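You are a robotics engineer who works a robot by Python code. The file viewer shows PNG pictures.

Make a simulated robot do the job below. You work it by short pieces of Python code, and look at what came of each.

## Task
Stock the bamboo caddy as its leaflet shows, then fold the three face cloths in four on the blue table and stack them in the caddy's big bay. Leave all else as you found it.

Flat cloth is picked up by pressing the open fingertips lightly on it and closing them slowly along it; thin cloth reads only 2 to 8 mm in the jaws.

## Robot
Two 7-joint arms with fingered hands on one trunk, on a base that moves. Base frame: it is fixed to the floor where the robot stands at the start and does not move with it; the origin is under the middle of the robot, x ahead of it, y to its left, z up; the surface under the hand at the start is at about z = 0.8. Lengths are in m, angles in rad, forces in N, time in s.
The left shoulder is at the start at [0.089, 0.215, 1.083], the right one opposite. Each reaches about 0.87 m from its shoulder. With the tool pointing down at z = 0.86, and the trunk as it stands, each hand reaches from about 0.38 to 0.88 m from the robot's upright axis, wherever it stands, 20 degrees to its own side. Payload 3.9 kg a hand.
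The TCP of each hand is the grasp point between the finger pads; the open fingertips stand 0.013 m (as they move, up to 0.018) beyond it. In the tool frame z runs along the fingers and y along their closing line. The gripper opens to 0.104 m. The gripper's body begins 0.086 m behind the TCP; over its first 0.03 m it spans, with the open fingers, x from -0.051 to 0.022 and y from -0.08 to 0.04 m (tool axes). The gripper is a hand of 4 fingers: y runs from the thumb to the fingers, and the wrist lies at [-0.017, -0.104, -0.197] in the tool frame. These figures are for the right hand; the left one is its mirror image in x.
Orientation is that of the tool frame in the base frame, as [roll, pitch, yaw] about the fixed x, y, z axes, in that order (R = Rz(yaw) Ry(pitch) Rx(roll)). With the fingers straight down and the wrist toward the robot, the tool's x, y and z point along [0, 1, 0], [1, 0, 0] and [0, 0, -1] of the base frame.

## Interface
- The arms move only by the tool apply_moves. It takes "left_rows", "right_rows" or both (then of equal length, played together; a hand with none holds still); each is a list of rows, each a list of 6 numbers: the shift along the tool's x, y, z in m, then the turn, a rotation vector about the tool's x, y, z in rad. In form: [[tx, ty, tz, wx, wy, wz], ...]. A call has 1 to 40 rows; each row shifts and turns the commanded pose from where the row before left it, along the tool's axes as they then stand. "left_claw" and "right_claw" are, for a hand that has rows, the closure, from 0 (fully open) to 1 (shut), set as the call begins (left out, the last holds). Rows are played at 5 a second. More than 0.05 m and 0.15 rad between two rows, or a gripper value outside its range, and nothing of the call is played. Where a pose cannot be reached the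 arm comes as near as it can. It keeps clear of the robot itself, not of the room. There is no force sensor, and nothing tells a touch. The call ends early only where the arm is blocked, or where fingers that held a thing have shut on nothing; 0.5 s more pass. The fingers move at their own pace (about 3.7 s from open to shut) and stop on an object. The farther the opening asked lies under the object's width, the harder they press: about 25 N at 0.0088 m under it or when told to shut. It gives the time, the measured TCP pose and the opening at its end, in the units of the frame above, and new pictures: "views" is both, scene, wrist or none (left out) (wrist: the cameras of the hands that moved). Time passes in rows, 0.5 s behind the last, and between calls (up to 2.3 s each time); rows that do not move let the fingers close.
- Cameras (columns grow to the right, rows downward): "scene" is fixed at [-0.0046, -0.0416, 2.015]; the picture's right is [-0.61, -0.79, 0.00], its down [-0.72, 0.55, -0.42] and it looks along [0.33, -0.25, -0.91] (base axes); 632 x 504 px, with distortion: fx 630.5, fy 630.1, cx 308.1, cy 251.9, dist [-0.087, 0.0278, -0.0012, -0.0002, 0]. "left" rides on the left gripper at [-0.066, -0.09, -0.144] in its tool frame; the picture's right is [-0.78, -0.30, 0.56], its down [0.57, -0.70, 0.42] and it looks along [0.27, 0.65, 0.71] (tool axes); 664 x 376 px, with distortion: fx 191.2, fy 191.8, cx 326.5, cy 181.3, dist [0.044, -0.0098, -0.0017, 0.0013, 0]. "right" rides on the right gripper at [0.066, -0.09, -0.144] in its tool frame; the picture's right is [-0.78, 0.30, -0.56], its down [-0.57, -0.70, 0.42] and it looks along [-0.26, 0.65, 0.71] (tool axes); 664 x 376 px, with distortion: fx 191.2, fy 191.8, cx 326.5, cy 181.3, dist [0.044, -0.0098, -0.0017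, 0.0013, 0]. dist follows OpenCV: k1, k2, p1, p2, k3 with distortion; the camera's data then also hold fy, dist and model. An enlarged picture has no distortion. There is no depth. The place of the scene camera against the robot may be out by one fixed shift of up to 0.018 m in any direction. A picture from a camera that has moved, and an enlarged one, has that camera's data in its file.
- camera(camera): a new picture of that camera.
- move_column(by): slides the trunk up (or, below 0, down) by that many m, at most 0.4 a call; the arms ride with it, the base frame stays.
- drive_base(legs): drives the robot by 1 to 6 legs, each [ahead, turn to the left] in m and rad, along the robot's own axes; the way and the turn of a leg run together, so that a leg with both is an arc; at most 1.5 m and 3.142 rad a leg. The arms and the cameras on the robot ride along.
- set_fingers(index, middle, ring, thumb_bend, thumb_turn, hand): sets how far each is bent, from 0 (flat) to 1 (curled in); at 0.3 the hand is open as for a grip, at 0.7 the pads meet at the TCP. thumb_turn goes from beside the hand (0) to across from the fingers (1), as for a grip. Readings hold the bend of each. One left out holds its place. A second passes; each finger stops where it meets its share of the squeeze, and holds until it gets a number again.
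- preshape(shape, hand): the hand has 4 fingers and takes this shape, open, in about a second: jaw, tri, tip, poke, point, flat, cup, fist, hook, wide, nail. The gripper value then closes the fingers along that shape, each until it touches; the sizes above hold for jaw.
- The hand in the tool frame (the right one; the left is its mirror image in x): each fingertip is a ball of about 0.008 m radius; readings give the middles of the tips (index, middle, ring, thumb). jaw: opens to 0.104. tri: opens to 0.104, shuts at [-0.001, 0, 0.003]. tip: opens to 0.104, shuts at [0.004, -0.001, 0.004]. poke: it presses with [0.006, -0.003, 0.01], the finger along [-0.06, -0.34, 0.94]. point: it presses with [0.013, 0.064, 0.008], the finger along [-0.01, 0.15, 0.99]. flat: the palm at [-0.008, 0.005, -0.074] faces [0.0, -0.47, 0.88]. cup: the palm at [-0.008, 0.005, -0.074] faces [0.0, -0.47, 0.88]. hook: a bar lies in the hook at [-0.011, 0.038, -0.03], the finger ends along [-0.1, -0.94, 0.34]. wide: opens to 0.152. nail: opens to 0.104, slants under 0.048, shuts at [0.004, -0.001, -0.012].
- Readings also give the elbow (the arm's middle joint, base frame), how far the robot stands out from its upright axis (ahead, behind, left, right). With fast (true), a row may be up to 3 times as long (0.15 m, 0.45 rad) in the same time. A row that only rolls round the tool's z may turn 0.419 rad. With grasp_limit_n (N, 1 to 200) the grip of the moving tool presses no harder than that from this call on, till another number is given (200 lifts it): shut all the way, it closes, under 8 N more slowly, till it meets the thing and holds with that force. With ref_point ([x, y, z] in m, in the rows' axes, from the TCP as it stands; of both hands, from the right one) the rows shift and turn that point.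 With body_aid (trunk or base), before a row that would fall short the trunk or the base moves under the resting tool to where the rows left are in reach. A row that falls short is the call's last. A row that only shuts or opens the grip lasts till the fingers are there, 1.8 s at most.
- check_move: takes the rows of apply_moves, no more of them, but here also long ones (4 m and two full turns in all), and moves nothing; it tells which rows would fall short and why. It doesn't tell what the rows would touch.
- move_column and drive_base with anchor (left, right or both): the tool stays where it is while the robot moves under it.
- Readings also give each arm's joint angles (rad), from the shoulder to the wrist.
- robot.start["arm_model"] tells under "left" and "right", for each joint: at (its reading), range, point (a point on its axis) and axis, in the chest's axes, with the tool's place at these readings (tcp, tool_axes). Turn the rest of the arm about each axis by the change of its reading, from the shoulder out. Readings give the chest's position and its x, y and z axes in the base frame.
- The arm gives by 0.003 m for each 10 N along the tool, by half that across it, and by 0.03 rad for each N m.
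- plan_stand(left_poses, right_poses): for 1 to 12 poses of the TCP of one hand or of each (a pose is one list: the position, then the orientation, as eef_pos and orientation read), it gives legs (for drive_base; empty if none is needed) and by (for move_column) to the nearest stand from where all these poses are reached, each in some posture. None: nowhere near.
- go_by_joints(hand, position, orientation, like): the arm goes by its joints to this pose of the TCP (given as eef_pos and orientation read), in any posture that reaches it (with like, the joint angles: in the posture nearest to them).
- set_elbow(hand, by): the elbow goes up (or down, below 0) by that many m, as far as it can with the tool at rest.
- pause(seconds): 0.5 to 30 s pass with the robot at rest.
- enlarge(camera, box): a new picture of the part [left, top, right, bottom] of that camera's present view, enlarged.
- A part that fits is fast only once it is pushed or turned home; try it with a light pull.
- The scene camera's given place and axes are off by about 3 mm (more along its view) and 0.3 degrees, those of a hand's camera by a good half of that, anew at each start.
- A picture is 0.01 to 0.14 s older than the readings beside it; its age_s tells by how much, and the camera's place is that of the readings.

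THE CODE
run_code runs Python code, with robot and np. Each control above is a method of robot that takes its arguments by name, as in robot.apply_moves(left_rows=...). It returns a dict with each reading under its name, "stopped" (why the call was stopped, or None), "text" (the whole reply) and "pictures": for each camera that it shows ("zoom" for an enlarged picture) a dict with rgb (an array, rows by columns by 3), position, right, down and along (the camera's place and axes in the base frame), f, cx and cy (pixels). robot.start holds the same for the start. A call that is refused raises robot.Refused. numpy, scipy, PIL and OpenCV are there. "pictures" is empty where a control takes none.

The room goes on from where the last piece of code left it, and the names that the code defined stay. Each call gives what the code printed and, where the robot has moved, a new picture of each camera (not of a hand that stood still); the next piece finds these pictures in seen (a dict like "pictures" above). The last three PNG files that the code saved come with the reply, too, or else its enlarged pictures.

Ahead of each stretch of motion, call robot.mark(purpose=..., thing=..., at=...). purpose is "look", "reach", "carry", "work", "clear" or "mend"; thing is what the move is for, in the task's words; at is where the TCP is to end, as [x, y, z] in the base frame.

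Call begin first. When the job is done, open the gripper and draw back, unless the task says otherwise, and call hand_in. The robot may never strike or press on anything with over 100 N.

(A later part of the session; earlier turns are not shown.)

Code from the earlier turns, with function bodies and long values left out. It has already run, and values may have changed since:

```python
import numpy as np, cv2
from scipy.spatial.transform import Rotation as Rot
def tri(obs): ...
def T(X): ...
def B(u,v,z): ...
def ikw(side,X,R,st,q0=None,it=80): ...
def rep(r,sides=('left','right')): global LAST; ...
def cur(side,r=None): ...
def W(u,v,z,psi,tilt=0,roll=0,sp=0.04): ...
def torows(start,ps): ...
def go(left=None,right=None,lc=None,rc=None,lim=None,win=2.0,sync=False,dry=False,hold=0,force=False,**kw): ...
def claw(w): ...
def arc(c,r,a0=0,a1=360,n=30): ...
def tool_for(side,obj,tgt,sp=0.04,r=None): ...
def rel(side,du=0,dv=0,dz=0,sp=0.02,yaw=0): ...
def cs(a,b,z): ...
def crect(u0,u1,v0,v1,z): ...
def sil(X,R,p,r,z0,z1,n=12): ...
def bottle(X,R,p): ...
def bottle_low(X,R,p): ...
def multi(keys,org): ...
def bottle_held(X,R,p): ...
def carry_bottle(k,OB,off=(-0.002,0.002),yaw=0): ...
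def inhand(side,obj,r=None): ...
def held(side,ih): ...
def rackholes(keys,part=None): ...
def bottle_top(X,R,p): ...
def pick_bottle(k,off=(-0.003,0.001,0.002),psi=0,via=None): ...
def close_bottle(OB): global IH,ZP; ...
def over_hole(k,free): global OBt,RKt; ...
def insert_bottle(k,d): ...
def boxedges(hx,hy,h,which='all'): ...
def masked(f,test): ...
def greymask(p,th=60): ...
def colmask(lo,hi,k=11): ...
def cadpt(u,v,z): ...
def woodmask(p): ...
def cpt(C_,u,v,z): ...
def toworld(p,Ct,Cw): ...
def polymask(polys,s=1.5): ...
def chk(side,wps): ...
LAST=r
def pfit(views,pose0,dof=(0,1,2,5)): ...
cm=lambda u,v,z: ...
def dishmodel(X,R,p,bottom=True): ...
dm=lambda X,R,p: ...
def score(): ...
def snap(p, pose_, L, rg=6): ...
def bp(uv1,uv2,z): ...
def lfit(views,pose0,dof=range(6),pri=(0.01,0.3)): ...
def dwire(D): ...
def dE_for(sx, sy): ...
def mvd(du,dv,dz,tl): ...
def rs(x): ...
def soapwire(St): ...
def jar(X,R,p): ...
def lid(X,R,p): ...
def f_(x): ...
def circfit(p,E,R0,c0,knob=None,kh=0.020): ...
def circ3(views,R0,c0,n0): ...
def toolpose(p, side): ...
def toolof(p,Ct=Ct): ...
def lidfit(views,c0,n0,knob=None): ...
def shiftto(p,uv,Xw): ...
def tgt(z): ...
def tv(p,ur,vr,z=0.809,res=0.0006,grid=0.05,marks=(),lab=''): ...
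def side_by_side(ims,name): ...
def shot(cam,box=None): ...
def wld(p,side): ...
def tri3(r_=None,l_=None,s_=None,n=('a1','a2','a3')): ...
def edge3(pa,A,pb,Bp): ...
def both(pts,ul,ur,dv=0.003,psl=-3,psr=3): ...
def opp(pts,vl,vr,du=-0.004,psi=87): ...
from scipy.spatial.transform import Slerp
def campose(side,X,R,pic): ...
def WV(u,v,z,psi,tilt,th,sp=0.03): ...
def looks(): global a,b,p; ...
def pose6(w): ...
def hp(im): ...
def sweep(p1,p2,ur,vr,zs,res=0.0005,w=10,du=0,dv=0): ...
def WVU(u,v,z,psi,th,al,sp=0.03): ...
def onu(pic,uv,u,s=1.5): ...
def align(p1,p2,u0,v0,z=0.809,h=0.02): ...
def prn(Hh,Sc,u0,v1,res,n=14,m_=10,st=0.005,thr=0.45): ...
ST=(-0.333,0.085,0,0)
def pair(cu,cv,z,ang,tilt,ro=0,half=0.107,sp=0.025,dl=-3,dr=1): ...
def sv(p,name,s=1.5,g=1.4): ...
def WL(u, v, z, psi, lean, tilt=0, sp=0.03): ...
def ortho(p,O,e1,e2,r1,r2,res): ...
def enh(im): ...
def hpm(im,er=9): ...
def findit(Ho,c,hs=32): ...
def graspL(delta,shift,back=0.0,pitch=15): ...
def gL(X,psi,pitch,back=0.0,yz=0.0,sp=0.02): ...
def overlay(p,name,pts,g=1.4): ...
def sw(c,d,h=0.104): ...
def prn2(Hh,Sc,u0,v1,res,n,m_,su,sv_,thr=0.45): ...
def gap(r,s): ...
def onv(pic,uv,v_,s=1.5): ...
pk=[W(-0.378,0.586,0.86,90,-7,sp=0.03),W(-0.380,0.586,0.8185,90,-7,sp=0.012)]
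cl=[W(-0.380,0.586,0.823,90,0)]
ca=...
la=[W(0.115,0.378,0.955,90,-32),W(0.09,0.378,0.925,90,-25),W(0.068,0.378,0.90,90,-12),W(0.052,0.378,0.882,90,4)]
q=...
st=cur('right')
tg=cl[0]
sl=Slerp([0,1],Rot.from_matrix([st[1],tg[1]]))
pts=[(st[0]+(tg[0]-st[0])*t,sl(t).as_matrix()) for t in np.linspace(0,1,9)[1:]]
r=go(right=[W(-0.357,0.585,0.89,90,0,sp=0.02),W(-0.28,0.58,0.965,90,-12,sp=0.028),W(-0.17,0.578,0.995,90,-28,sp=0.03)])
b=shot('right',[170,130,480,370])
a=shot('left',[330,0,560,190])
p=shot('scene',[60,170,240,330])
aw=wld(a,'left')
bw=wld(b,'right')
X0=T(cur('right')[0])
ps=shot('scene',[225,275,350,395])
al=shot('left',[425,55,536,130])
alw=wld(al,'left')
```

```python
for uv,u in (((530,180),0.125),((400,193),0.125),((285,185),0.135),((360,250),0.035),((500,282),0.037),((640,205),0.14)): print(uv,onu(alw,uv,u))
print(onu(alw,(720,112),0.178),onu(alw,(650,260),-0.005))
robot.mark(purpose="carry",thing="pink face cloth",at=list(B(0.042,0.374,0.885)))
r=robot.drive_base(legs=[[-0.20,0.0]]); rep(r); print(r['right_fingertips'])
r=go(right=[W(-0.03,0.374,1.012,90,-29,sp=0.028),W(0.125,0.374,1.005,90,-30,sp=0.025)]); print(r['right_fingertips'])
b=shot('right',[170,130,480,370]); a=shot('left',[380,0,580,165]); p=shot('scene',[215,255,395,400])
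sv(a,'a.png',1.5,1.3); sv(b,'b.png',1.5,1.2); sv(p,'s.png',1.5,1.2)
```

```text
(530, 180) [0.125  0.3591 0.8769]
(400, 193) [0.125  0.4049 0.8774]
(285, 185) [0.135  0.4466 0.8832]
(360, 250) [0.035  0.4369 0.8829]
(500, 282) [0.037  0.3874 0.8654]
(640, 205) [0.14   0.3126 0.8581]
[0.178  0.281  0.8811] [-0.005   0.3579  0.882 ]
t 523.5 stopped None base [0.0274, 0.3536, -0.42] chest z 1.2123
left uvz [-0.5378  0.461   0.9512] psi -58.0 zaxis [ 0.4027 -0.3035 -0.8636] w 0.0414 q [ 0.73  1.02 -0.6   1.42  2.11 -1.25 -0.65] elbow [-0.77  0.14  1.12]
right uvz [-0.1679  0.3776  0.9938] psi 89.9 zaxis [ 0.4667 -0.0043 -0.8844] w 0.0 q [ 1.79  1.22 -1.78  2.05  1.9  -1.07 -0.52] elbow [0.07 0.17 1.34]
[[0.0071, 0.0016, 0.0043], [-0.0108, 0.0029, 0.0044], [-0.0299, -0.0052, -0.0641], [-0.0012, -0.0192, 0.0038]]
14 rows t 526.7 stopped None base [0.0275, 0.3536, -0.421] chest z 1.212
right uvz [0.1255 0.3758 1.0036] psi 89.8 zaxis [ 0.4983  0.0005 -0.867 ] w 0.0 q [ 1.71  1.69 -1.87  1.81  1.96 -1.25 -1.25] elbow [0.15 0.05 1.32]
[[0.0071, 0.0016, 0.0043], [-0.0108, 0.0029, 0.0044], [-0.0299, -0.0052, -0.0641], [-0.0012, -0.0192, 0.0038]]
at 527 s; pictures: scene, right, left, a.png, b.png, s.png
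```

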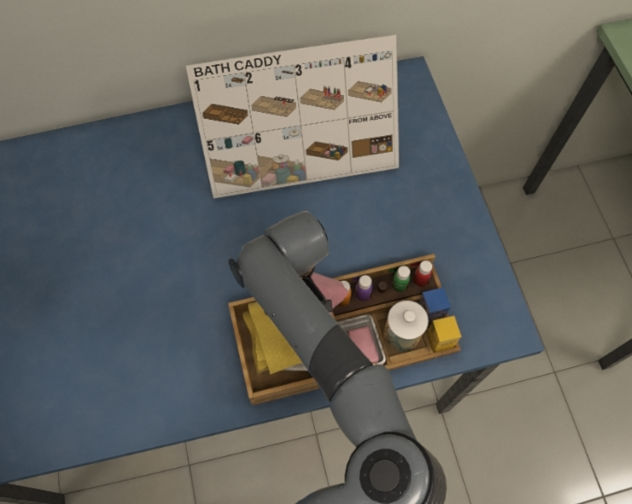

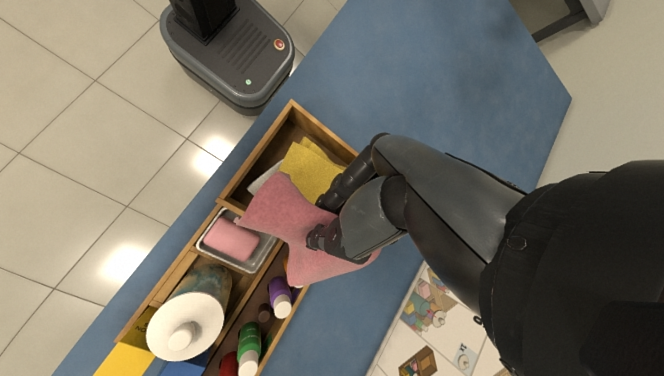

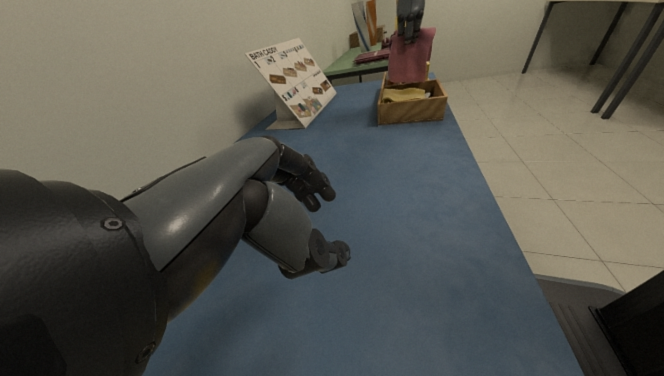

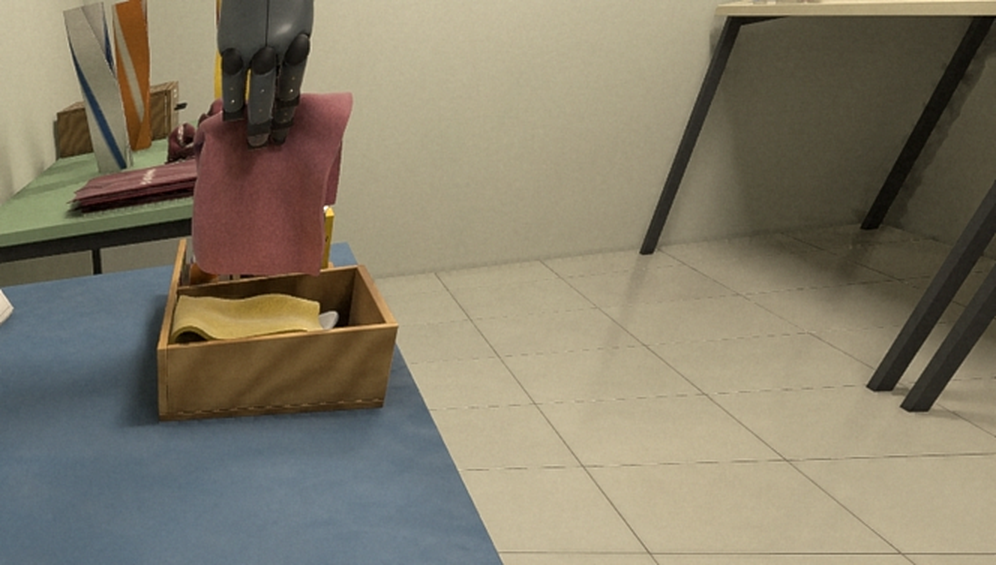

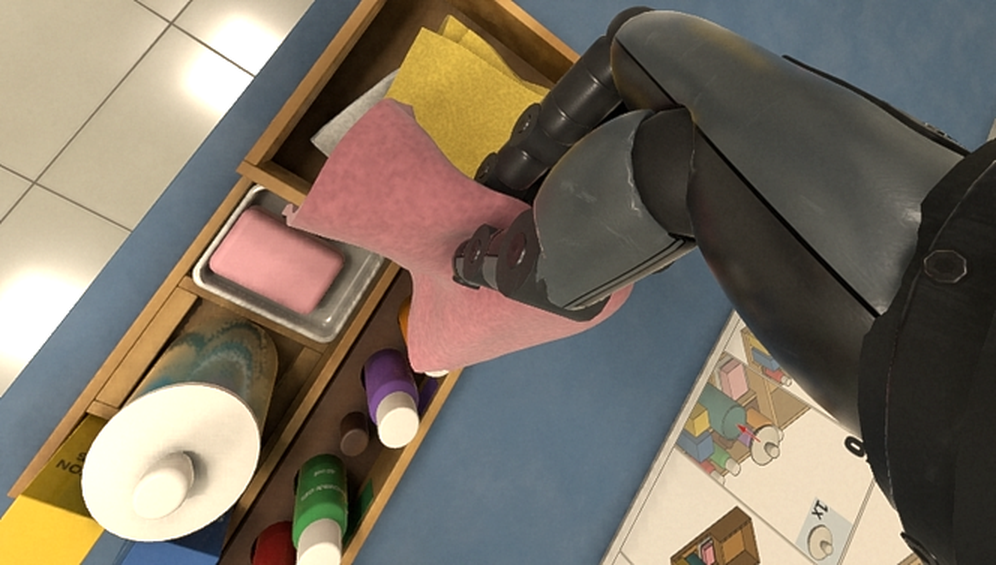

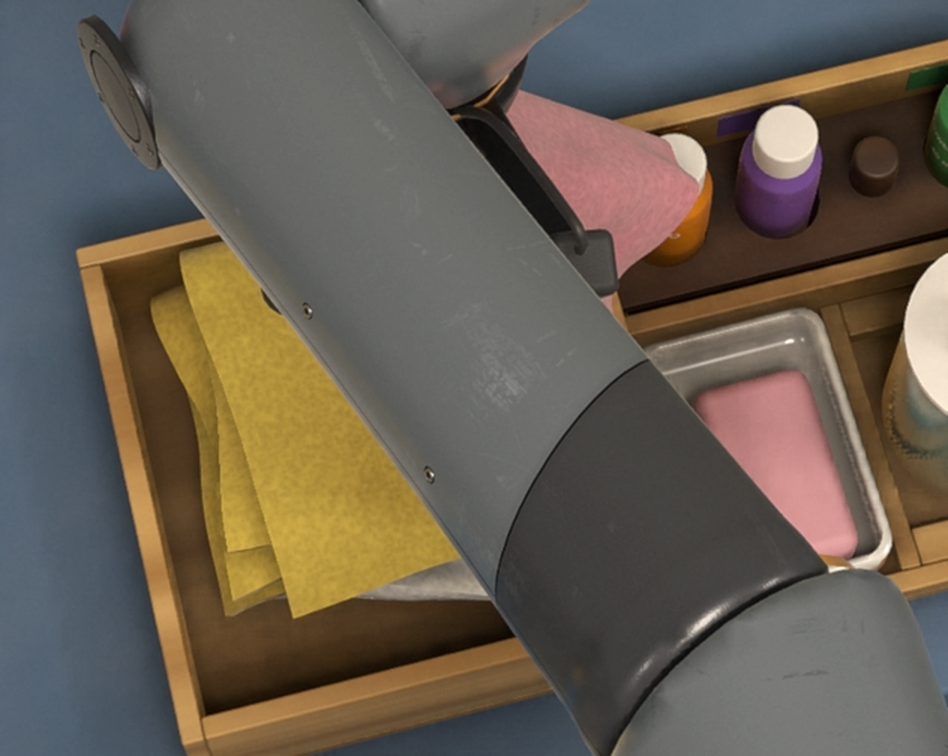

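```python
la=[W(0.127,0.376,0.985,90,-31,sp=0.012),W(0.108,0.376,0.972,90,-31,sp=0.012),W(0.083,0.376,0.946,90,-27,sp=0.014),W(0.060,0.376,0.915,90,-15,sp=0.014),W(0.046,0.376,0.892,90,-3,sp=0.01)]
r=go(right=la); print(r['right_fingertips'])
b=shot('right',[170,130,450,370]); a=shot('left',[360,40,490,140]); p=shot('scene',[215,265,375,400])
sv(a,'a.png',1.5,1.3); sv(b,'b.png',1.5,1.2); sv(p,'s.png',1.5,1.2)
```

```text
14 rows t 531.3 stopped None base [0.0275, 0.3536, -0.421] chest z 1.2122
right uvz [0.0451 0.3753 0.8921] psi 90.1 zaxis [ 0.0526 -0.0029 -0.9986] w 0.0 q [ 1.4   1.52 -1.79  1.61  2.48 -1.03 -1.64] elbow [0.14 0.09 1.28]
[[0.0071, 0.003, 0.0035], [-0.0105, 0.0033, 0.0055], [-0.0299, -0.0052, -0.0641], [-0.0012, -0.0182, 0.0036]]
at 531 s; pictures: scene, right, a.png, b.png, s.png
```

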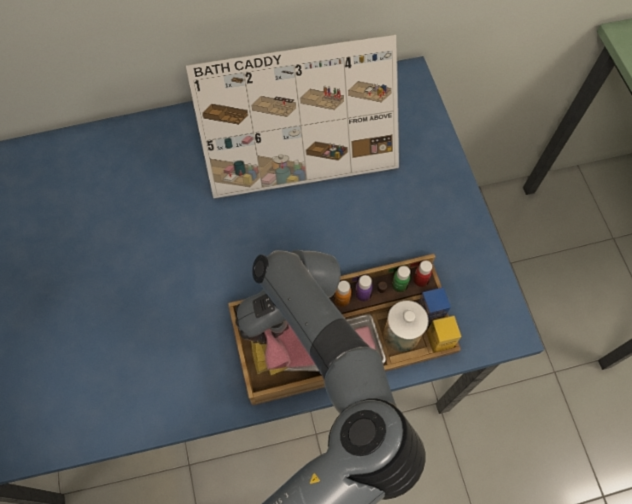

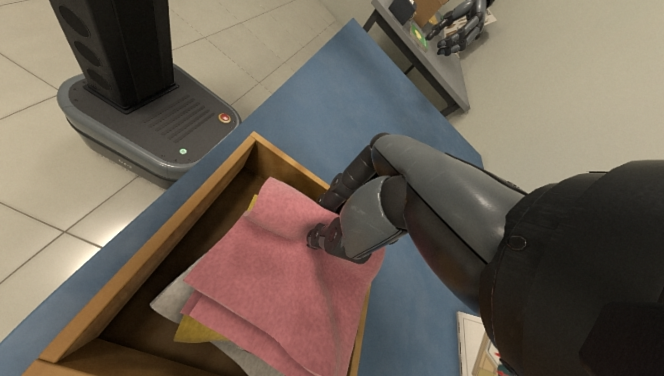

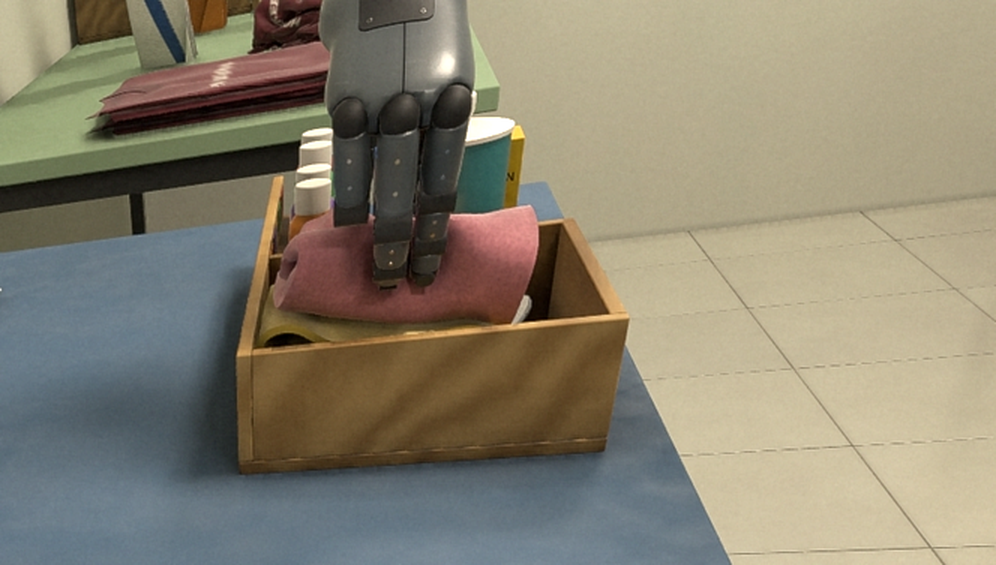

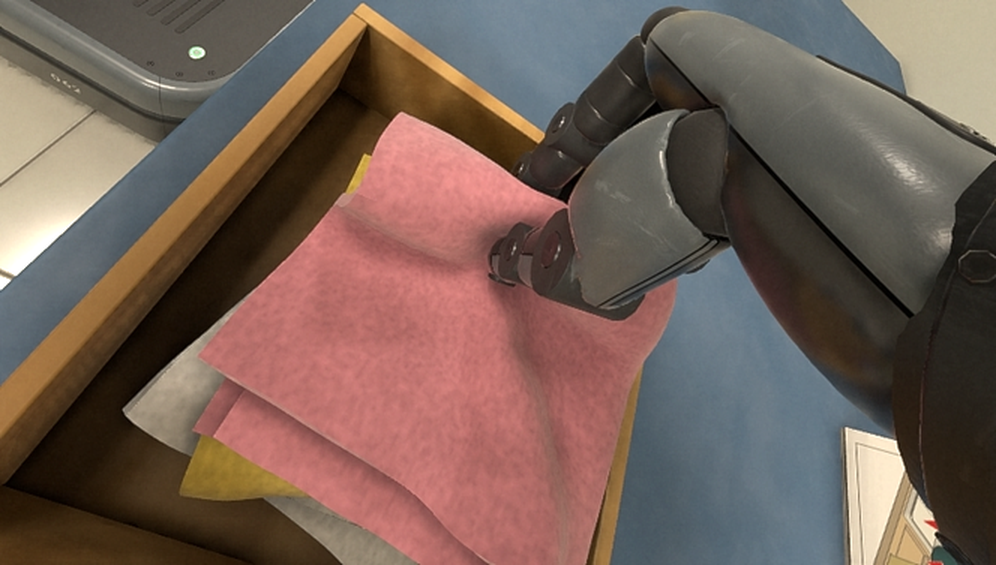

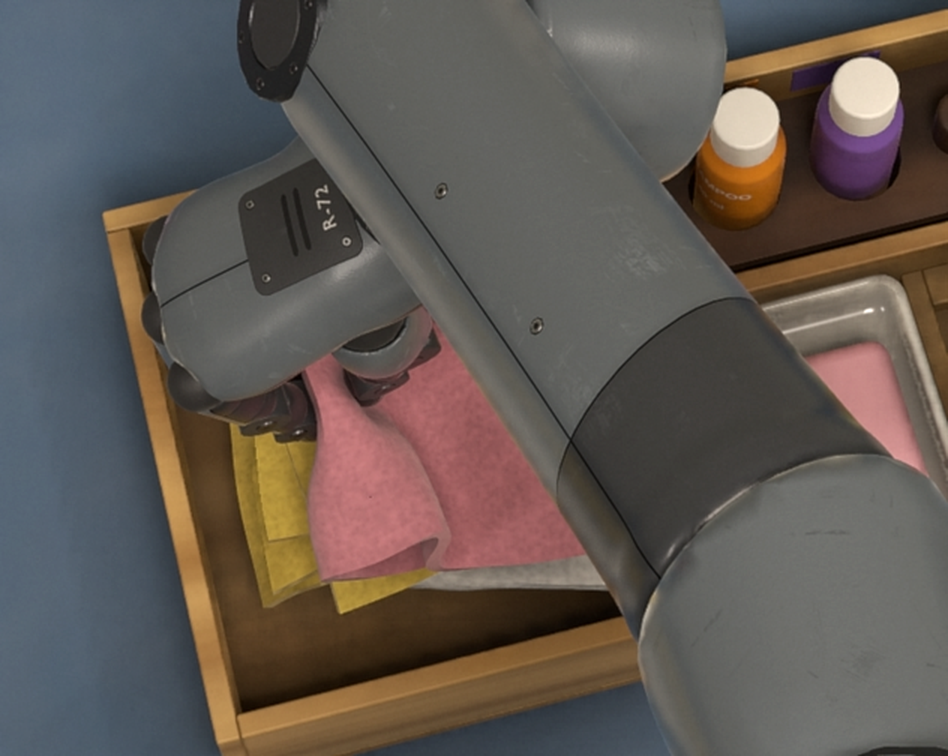

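```python
b=shot('right',[140,160,400,376]); bw=wld(b,'right'); sv(b,'b.png',1.5,1.2)
ims=[tv(bw,(-0.02,0.20),(0.27,0.49),z=z,res=0.0004,grid=0.02,lab='right %.3f'%z)[0] for z in (0.871,0.882)]
side_by_side(ims,'c.png'); print(T(bw['position']))
```

```text
[0.1333 0.3158 1.0435]
at 531 s; pictures: b.png, c.png
```

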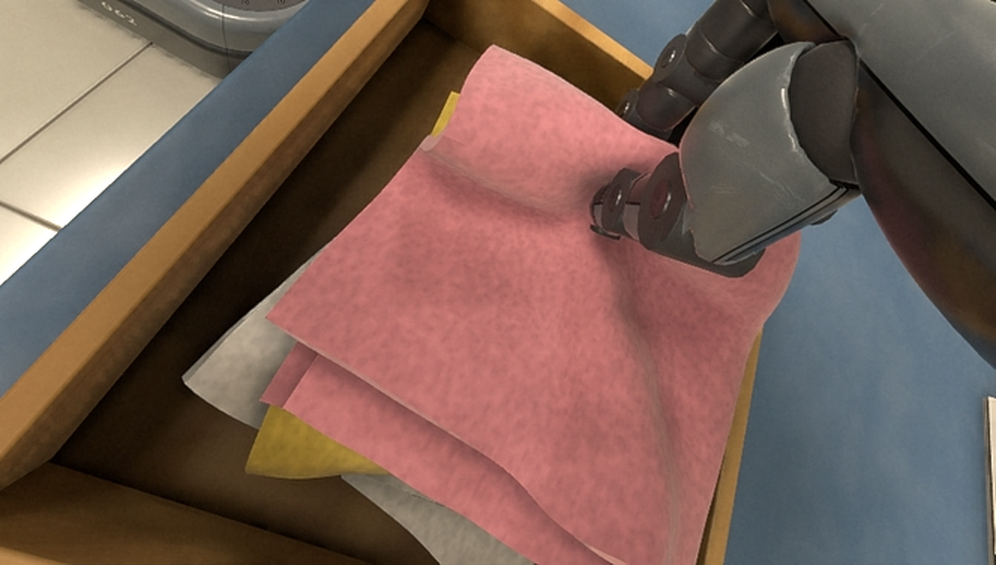

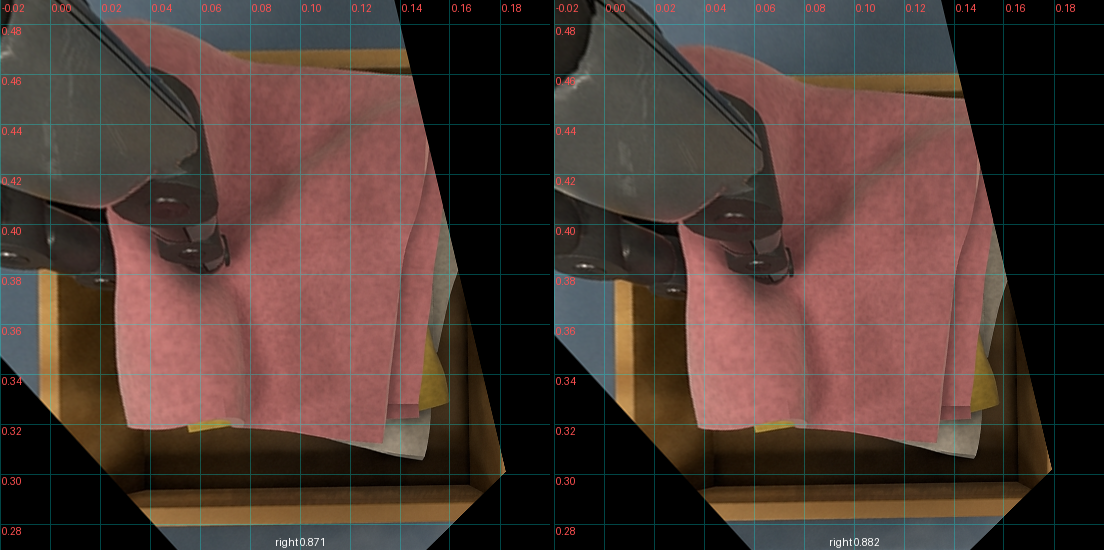

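```python
r=go(right=[W(0.046,0.376,0.885,90,-1,sp=0.006)])
robot.mark(purpose="clear",thing="pink face cloth",at=list(B(-0.14,0.40,1.0)))
r=robot.apply_moves(right_rows=[[0.]*6]*4,right_claw=claw(0.045)); rep(r,('right',))
r=go(right=[W(0.044,0.376,0.91,90,0,sp=0.007),W(0.04,0.376,0.945,88,0,sp=0.018),W(-0.03,0.385,0.995,70,0,sp=0.035),W(-0.16,0.42,1.0,40,5,sp=0.04)])
p=shot('scene',[215,265,375,400]); a=shot('left',[360,40,490,140]); b=robot.camera(camera='right')['pictures']['right']
sv(a,'a.png',1.5,1.3); sv(p,'s.png',1.5,1.2)
tv(p,(-0.03,0.21),(0.26,0.50),z=0.875,res=0.0003,grid=0.02,lab='scene')[0].save('c.png')
```

```text
4 rows t 532.6 stopped None base [0.0275, 0.3536, -0.421] chest z 1.2122
right uvz [0.0466 0.3757 0.8853] psi 90.0 zaxis [ 0.0176  0.     -0.9998] w 0.0 q [ 1.36  1.51 -1.77  1.57  2.53 -1.04 -1.69] elbow [0.14 0.1  1.27]
t 534.3 stopped None base [0.0275, 0.3536, -0.421] chest z 1.2122
right uvz [0.0468 0.3757 0.8851] psi 90.1 zaxis [ 0.0176  0.     -0.9998] w 0.0452 q [ 1.36  1.51 -1.77  1.56  2.53 -1.04 -1.7 ] elbow [0.14 0.1  1.27]
14 rows t 537.6 stopped None base [0.0275, 0.3536, -0.421] chest z 1.213
right uvz [-0.1604  0.4199  1.0001] psi 40.2 zaxis [-0.0575  0.0633 -0.9963] w 0.045 q [ 1.69  1.57 -1.93  2.27  1.2  -0.42  0.56] elbow [0.14 0.08 1.32]
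at 538 s; pictures: scene, right, a.png, s.png, c.png
```

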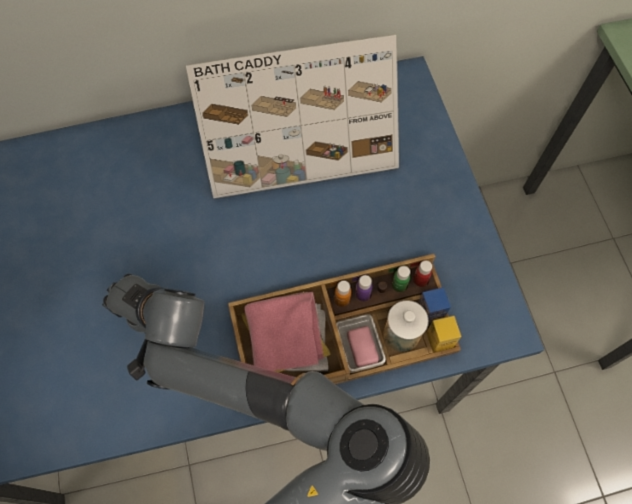

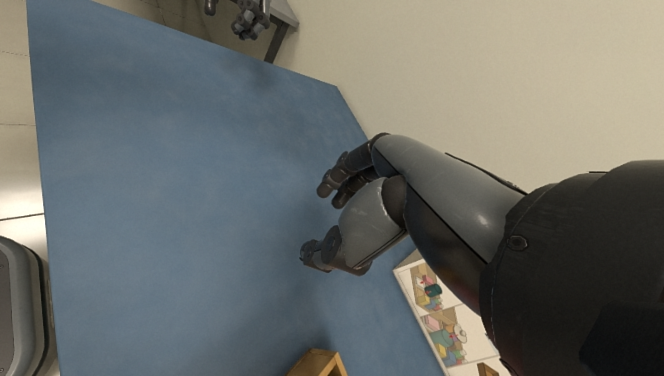

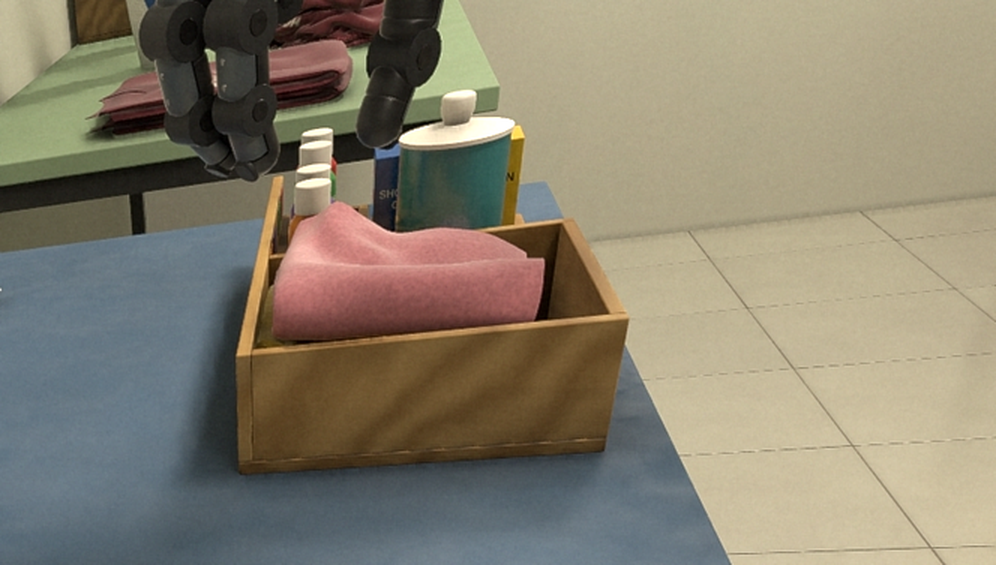

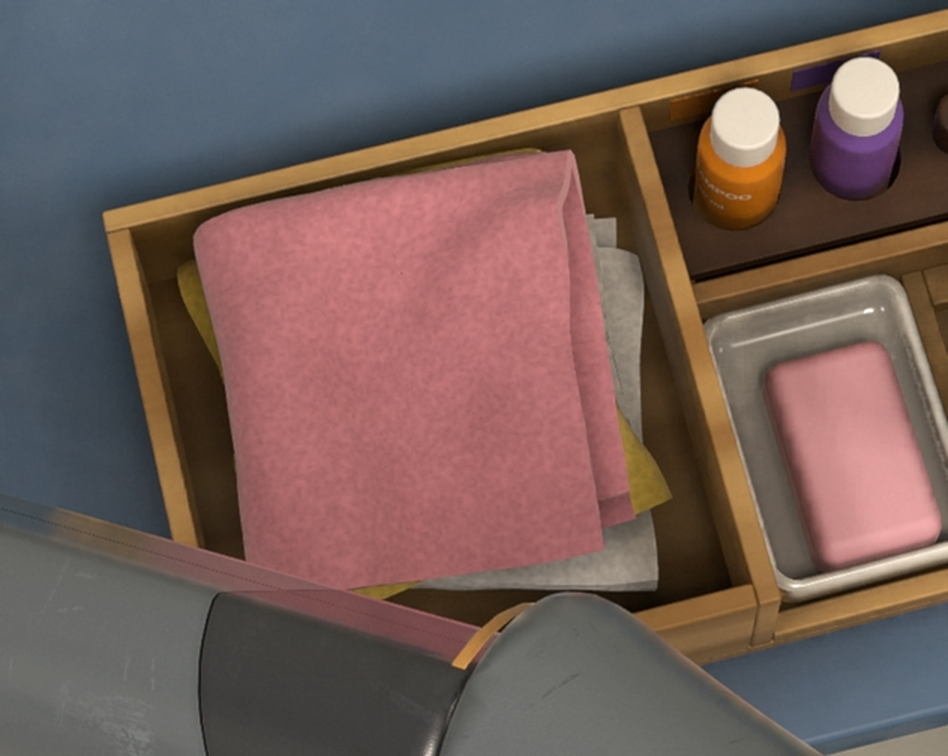

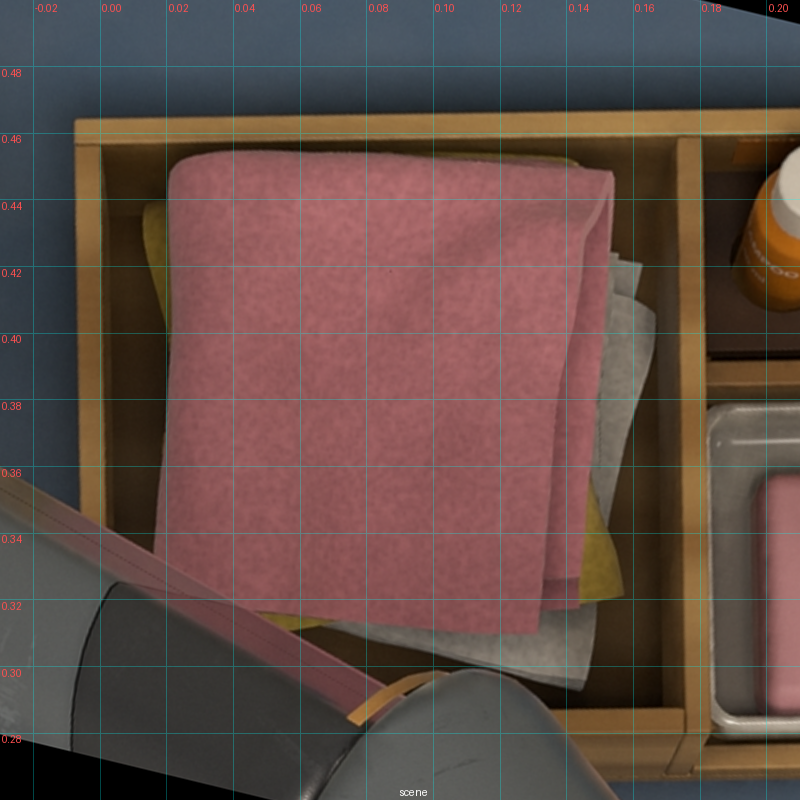

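```python
aw=wld(a,'left')
print('wall top check',onu(aw,(620,315),-0.003),onu(aw,(565,218),0.178))
for uv,u in (((340,203),0.14),((440,229),0.125),((520,252),0.13),((400,265),0.035),((300,265),0.035),((540,259),0.025)): print(uv,onu(aw,uv,u))
q=shot('scene',[215,235,480,410]); sv(q,'s.png',1.6,1.2)
l=shot('scene',[180,30,410,200]); sv(l,'l.png',1.6,1.1)
l2=shot('scene',[335,105,405,175]); sv(l2,'l2.png',1.0,1.1)
```

```text
wall top check [-0.003   0.2772  0.8798] [0.178  0.2811 0.8824]
(340, 203) [0.14   0.4121 0.9159]
(440, 229) [0.125  0.3552 0.8979]
(520, 252) [0.13   0.3098 0.8786]
(400, 265) [0.035  0.3795 0.9046]
(300, 265) [0.035  0.4309 0.9105]
(540, 259) [0.025  0.3129 0.9026]
at 538 s; pictures: s.png, l.png, l2.png
```

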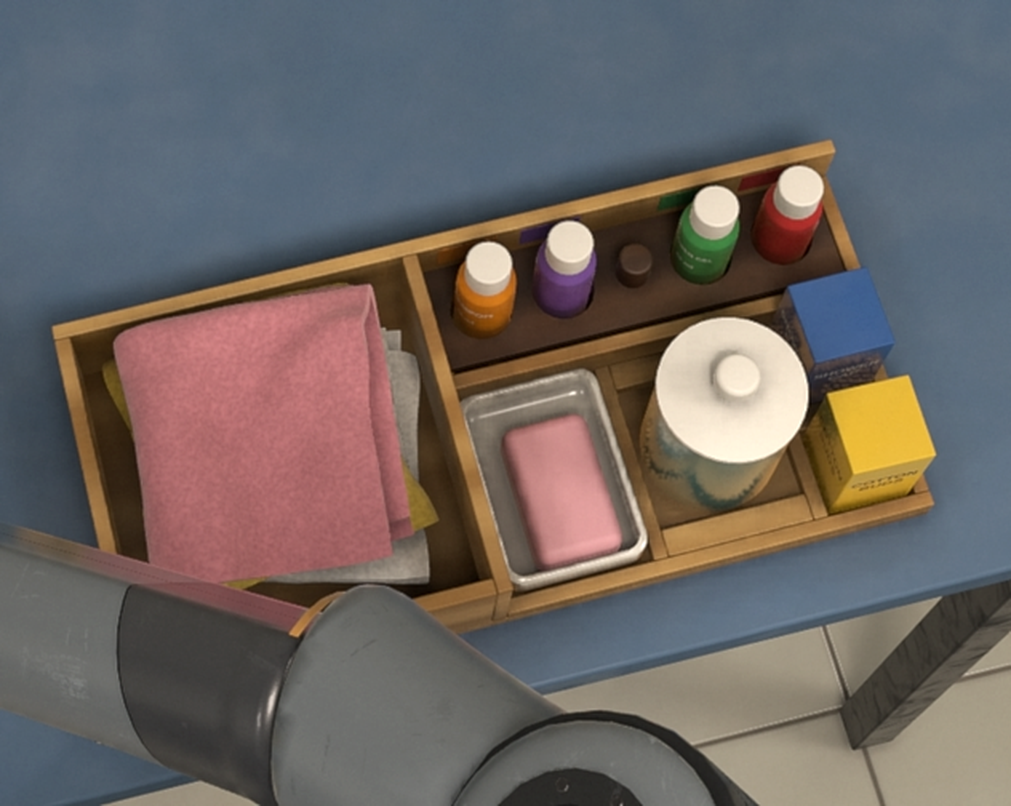

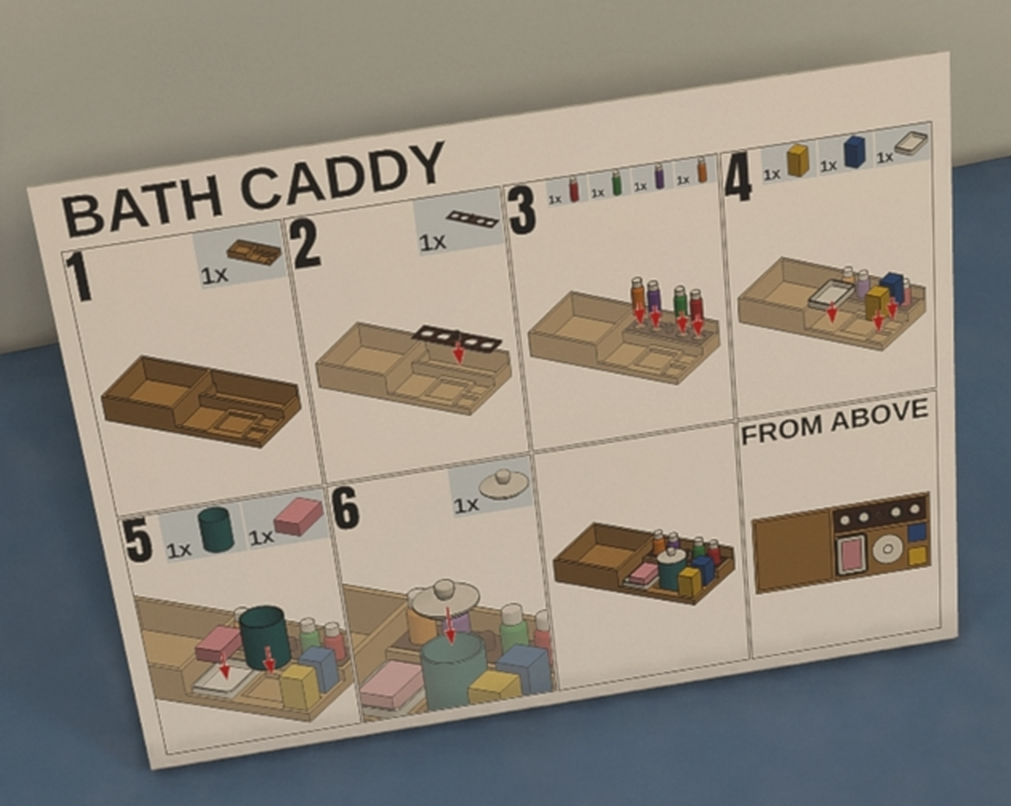

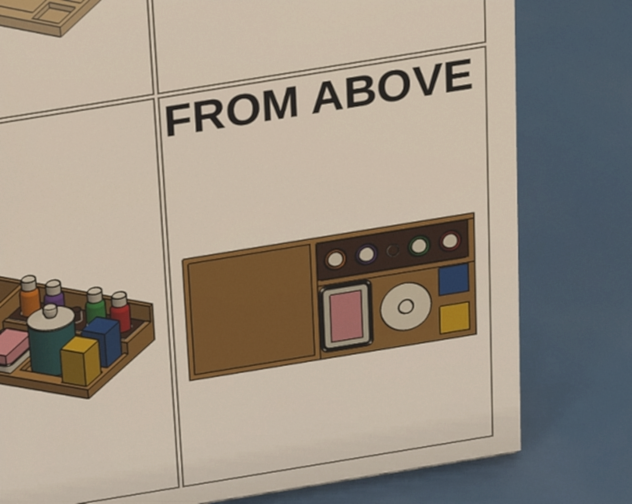

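```python
robot.mark(purpose="clear",thing="hands, away from the caddy",at=list(cur('right')[0]))
r=robot.apply_moves(left_rows=[[0.]*6],right_rows=[[0.]*6],left_claw=0.0,right_claw=0.0); rep(r)
p2=shot('scene',[215,265,375,400])
d=np.abs(cv2.GaussianBlur(p2['rgb'].astype(np.float32),(0,0),2)-cv2.GaussianBlur(p['rgb'].astype(np.float32),(0,0),2)).mean(2)
print('change over the stack',d[90:380,110:450].mean(),d[90:380,110:450].max())
print(align(p,p2,0.085,0.385,z=0.885,h=0.02))
sv(p2,'s.png',1.3,1.2)
```

```text
t 539.1 stopped None base [0.0275, 0.3536, -0.421] chest z 1.213
left uvz [-0.538   0.4623  0.9501] psi -58.0 zaxis [ 0.4018 -0.3061 -0.8631] w 0.1028 q [ 0.73  1.02 -0.61  1.41  2.1  -1.25 -0.65] elbow [-0.77  0.14  1.12]
right uvz [-0.1603  0.4203  0.9997] psi 39.7 zaxis [-0.0577  0.0632 -0.9963] w 0.095 q [ 1.68  1.57 -1.93  2.27  1.18 -0.42  0.58] elbow [0.14 0.08 1.32]
change over the stack 0.3455792 7.3578124
(np.float32(0.9512741), np.float64(0.0), np.float64(0.0))
at 539 s; pictures: scene, right, left, s.png
```

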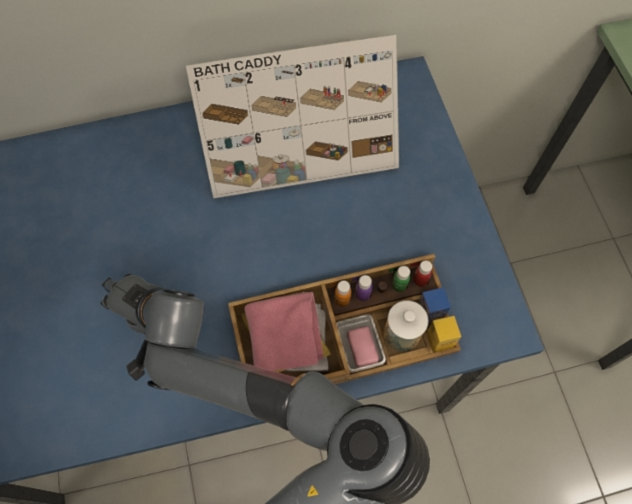

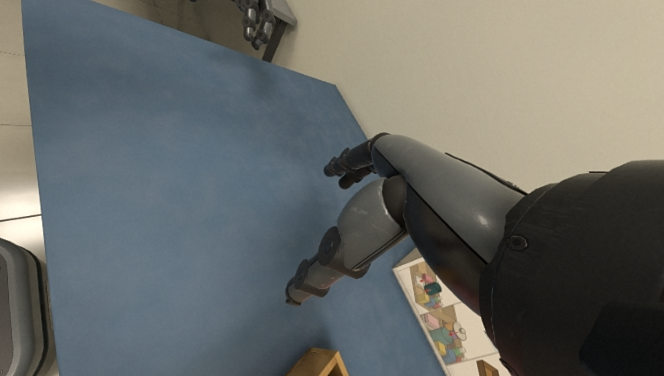

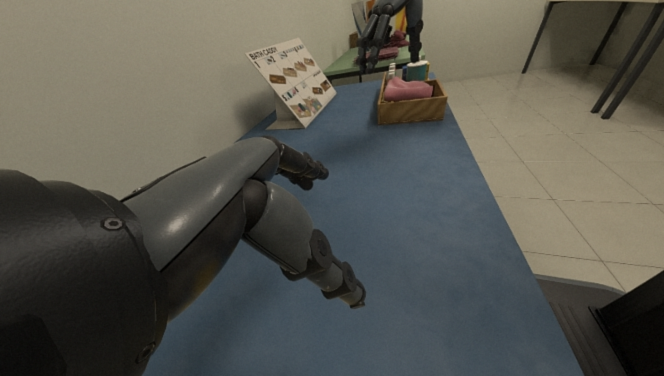

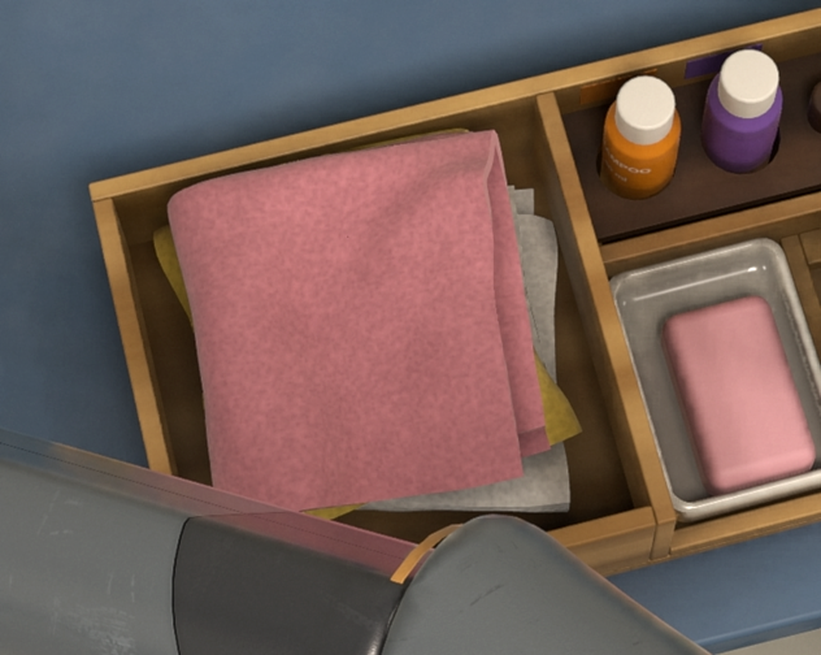

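Request:
hand_in()

```text
Handed in.
```

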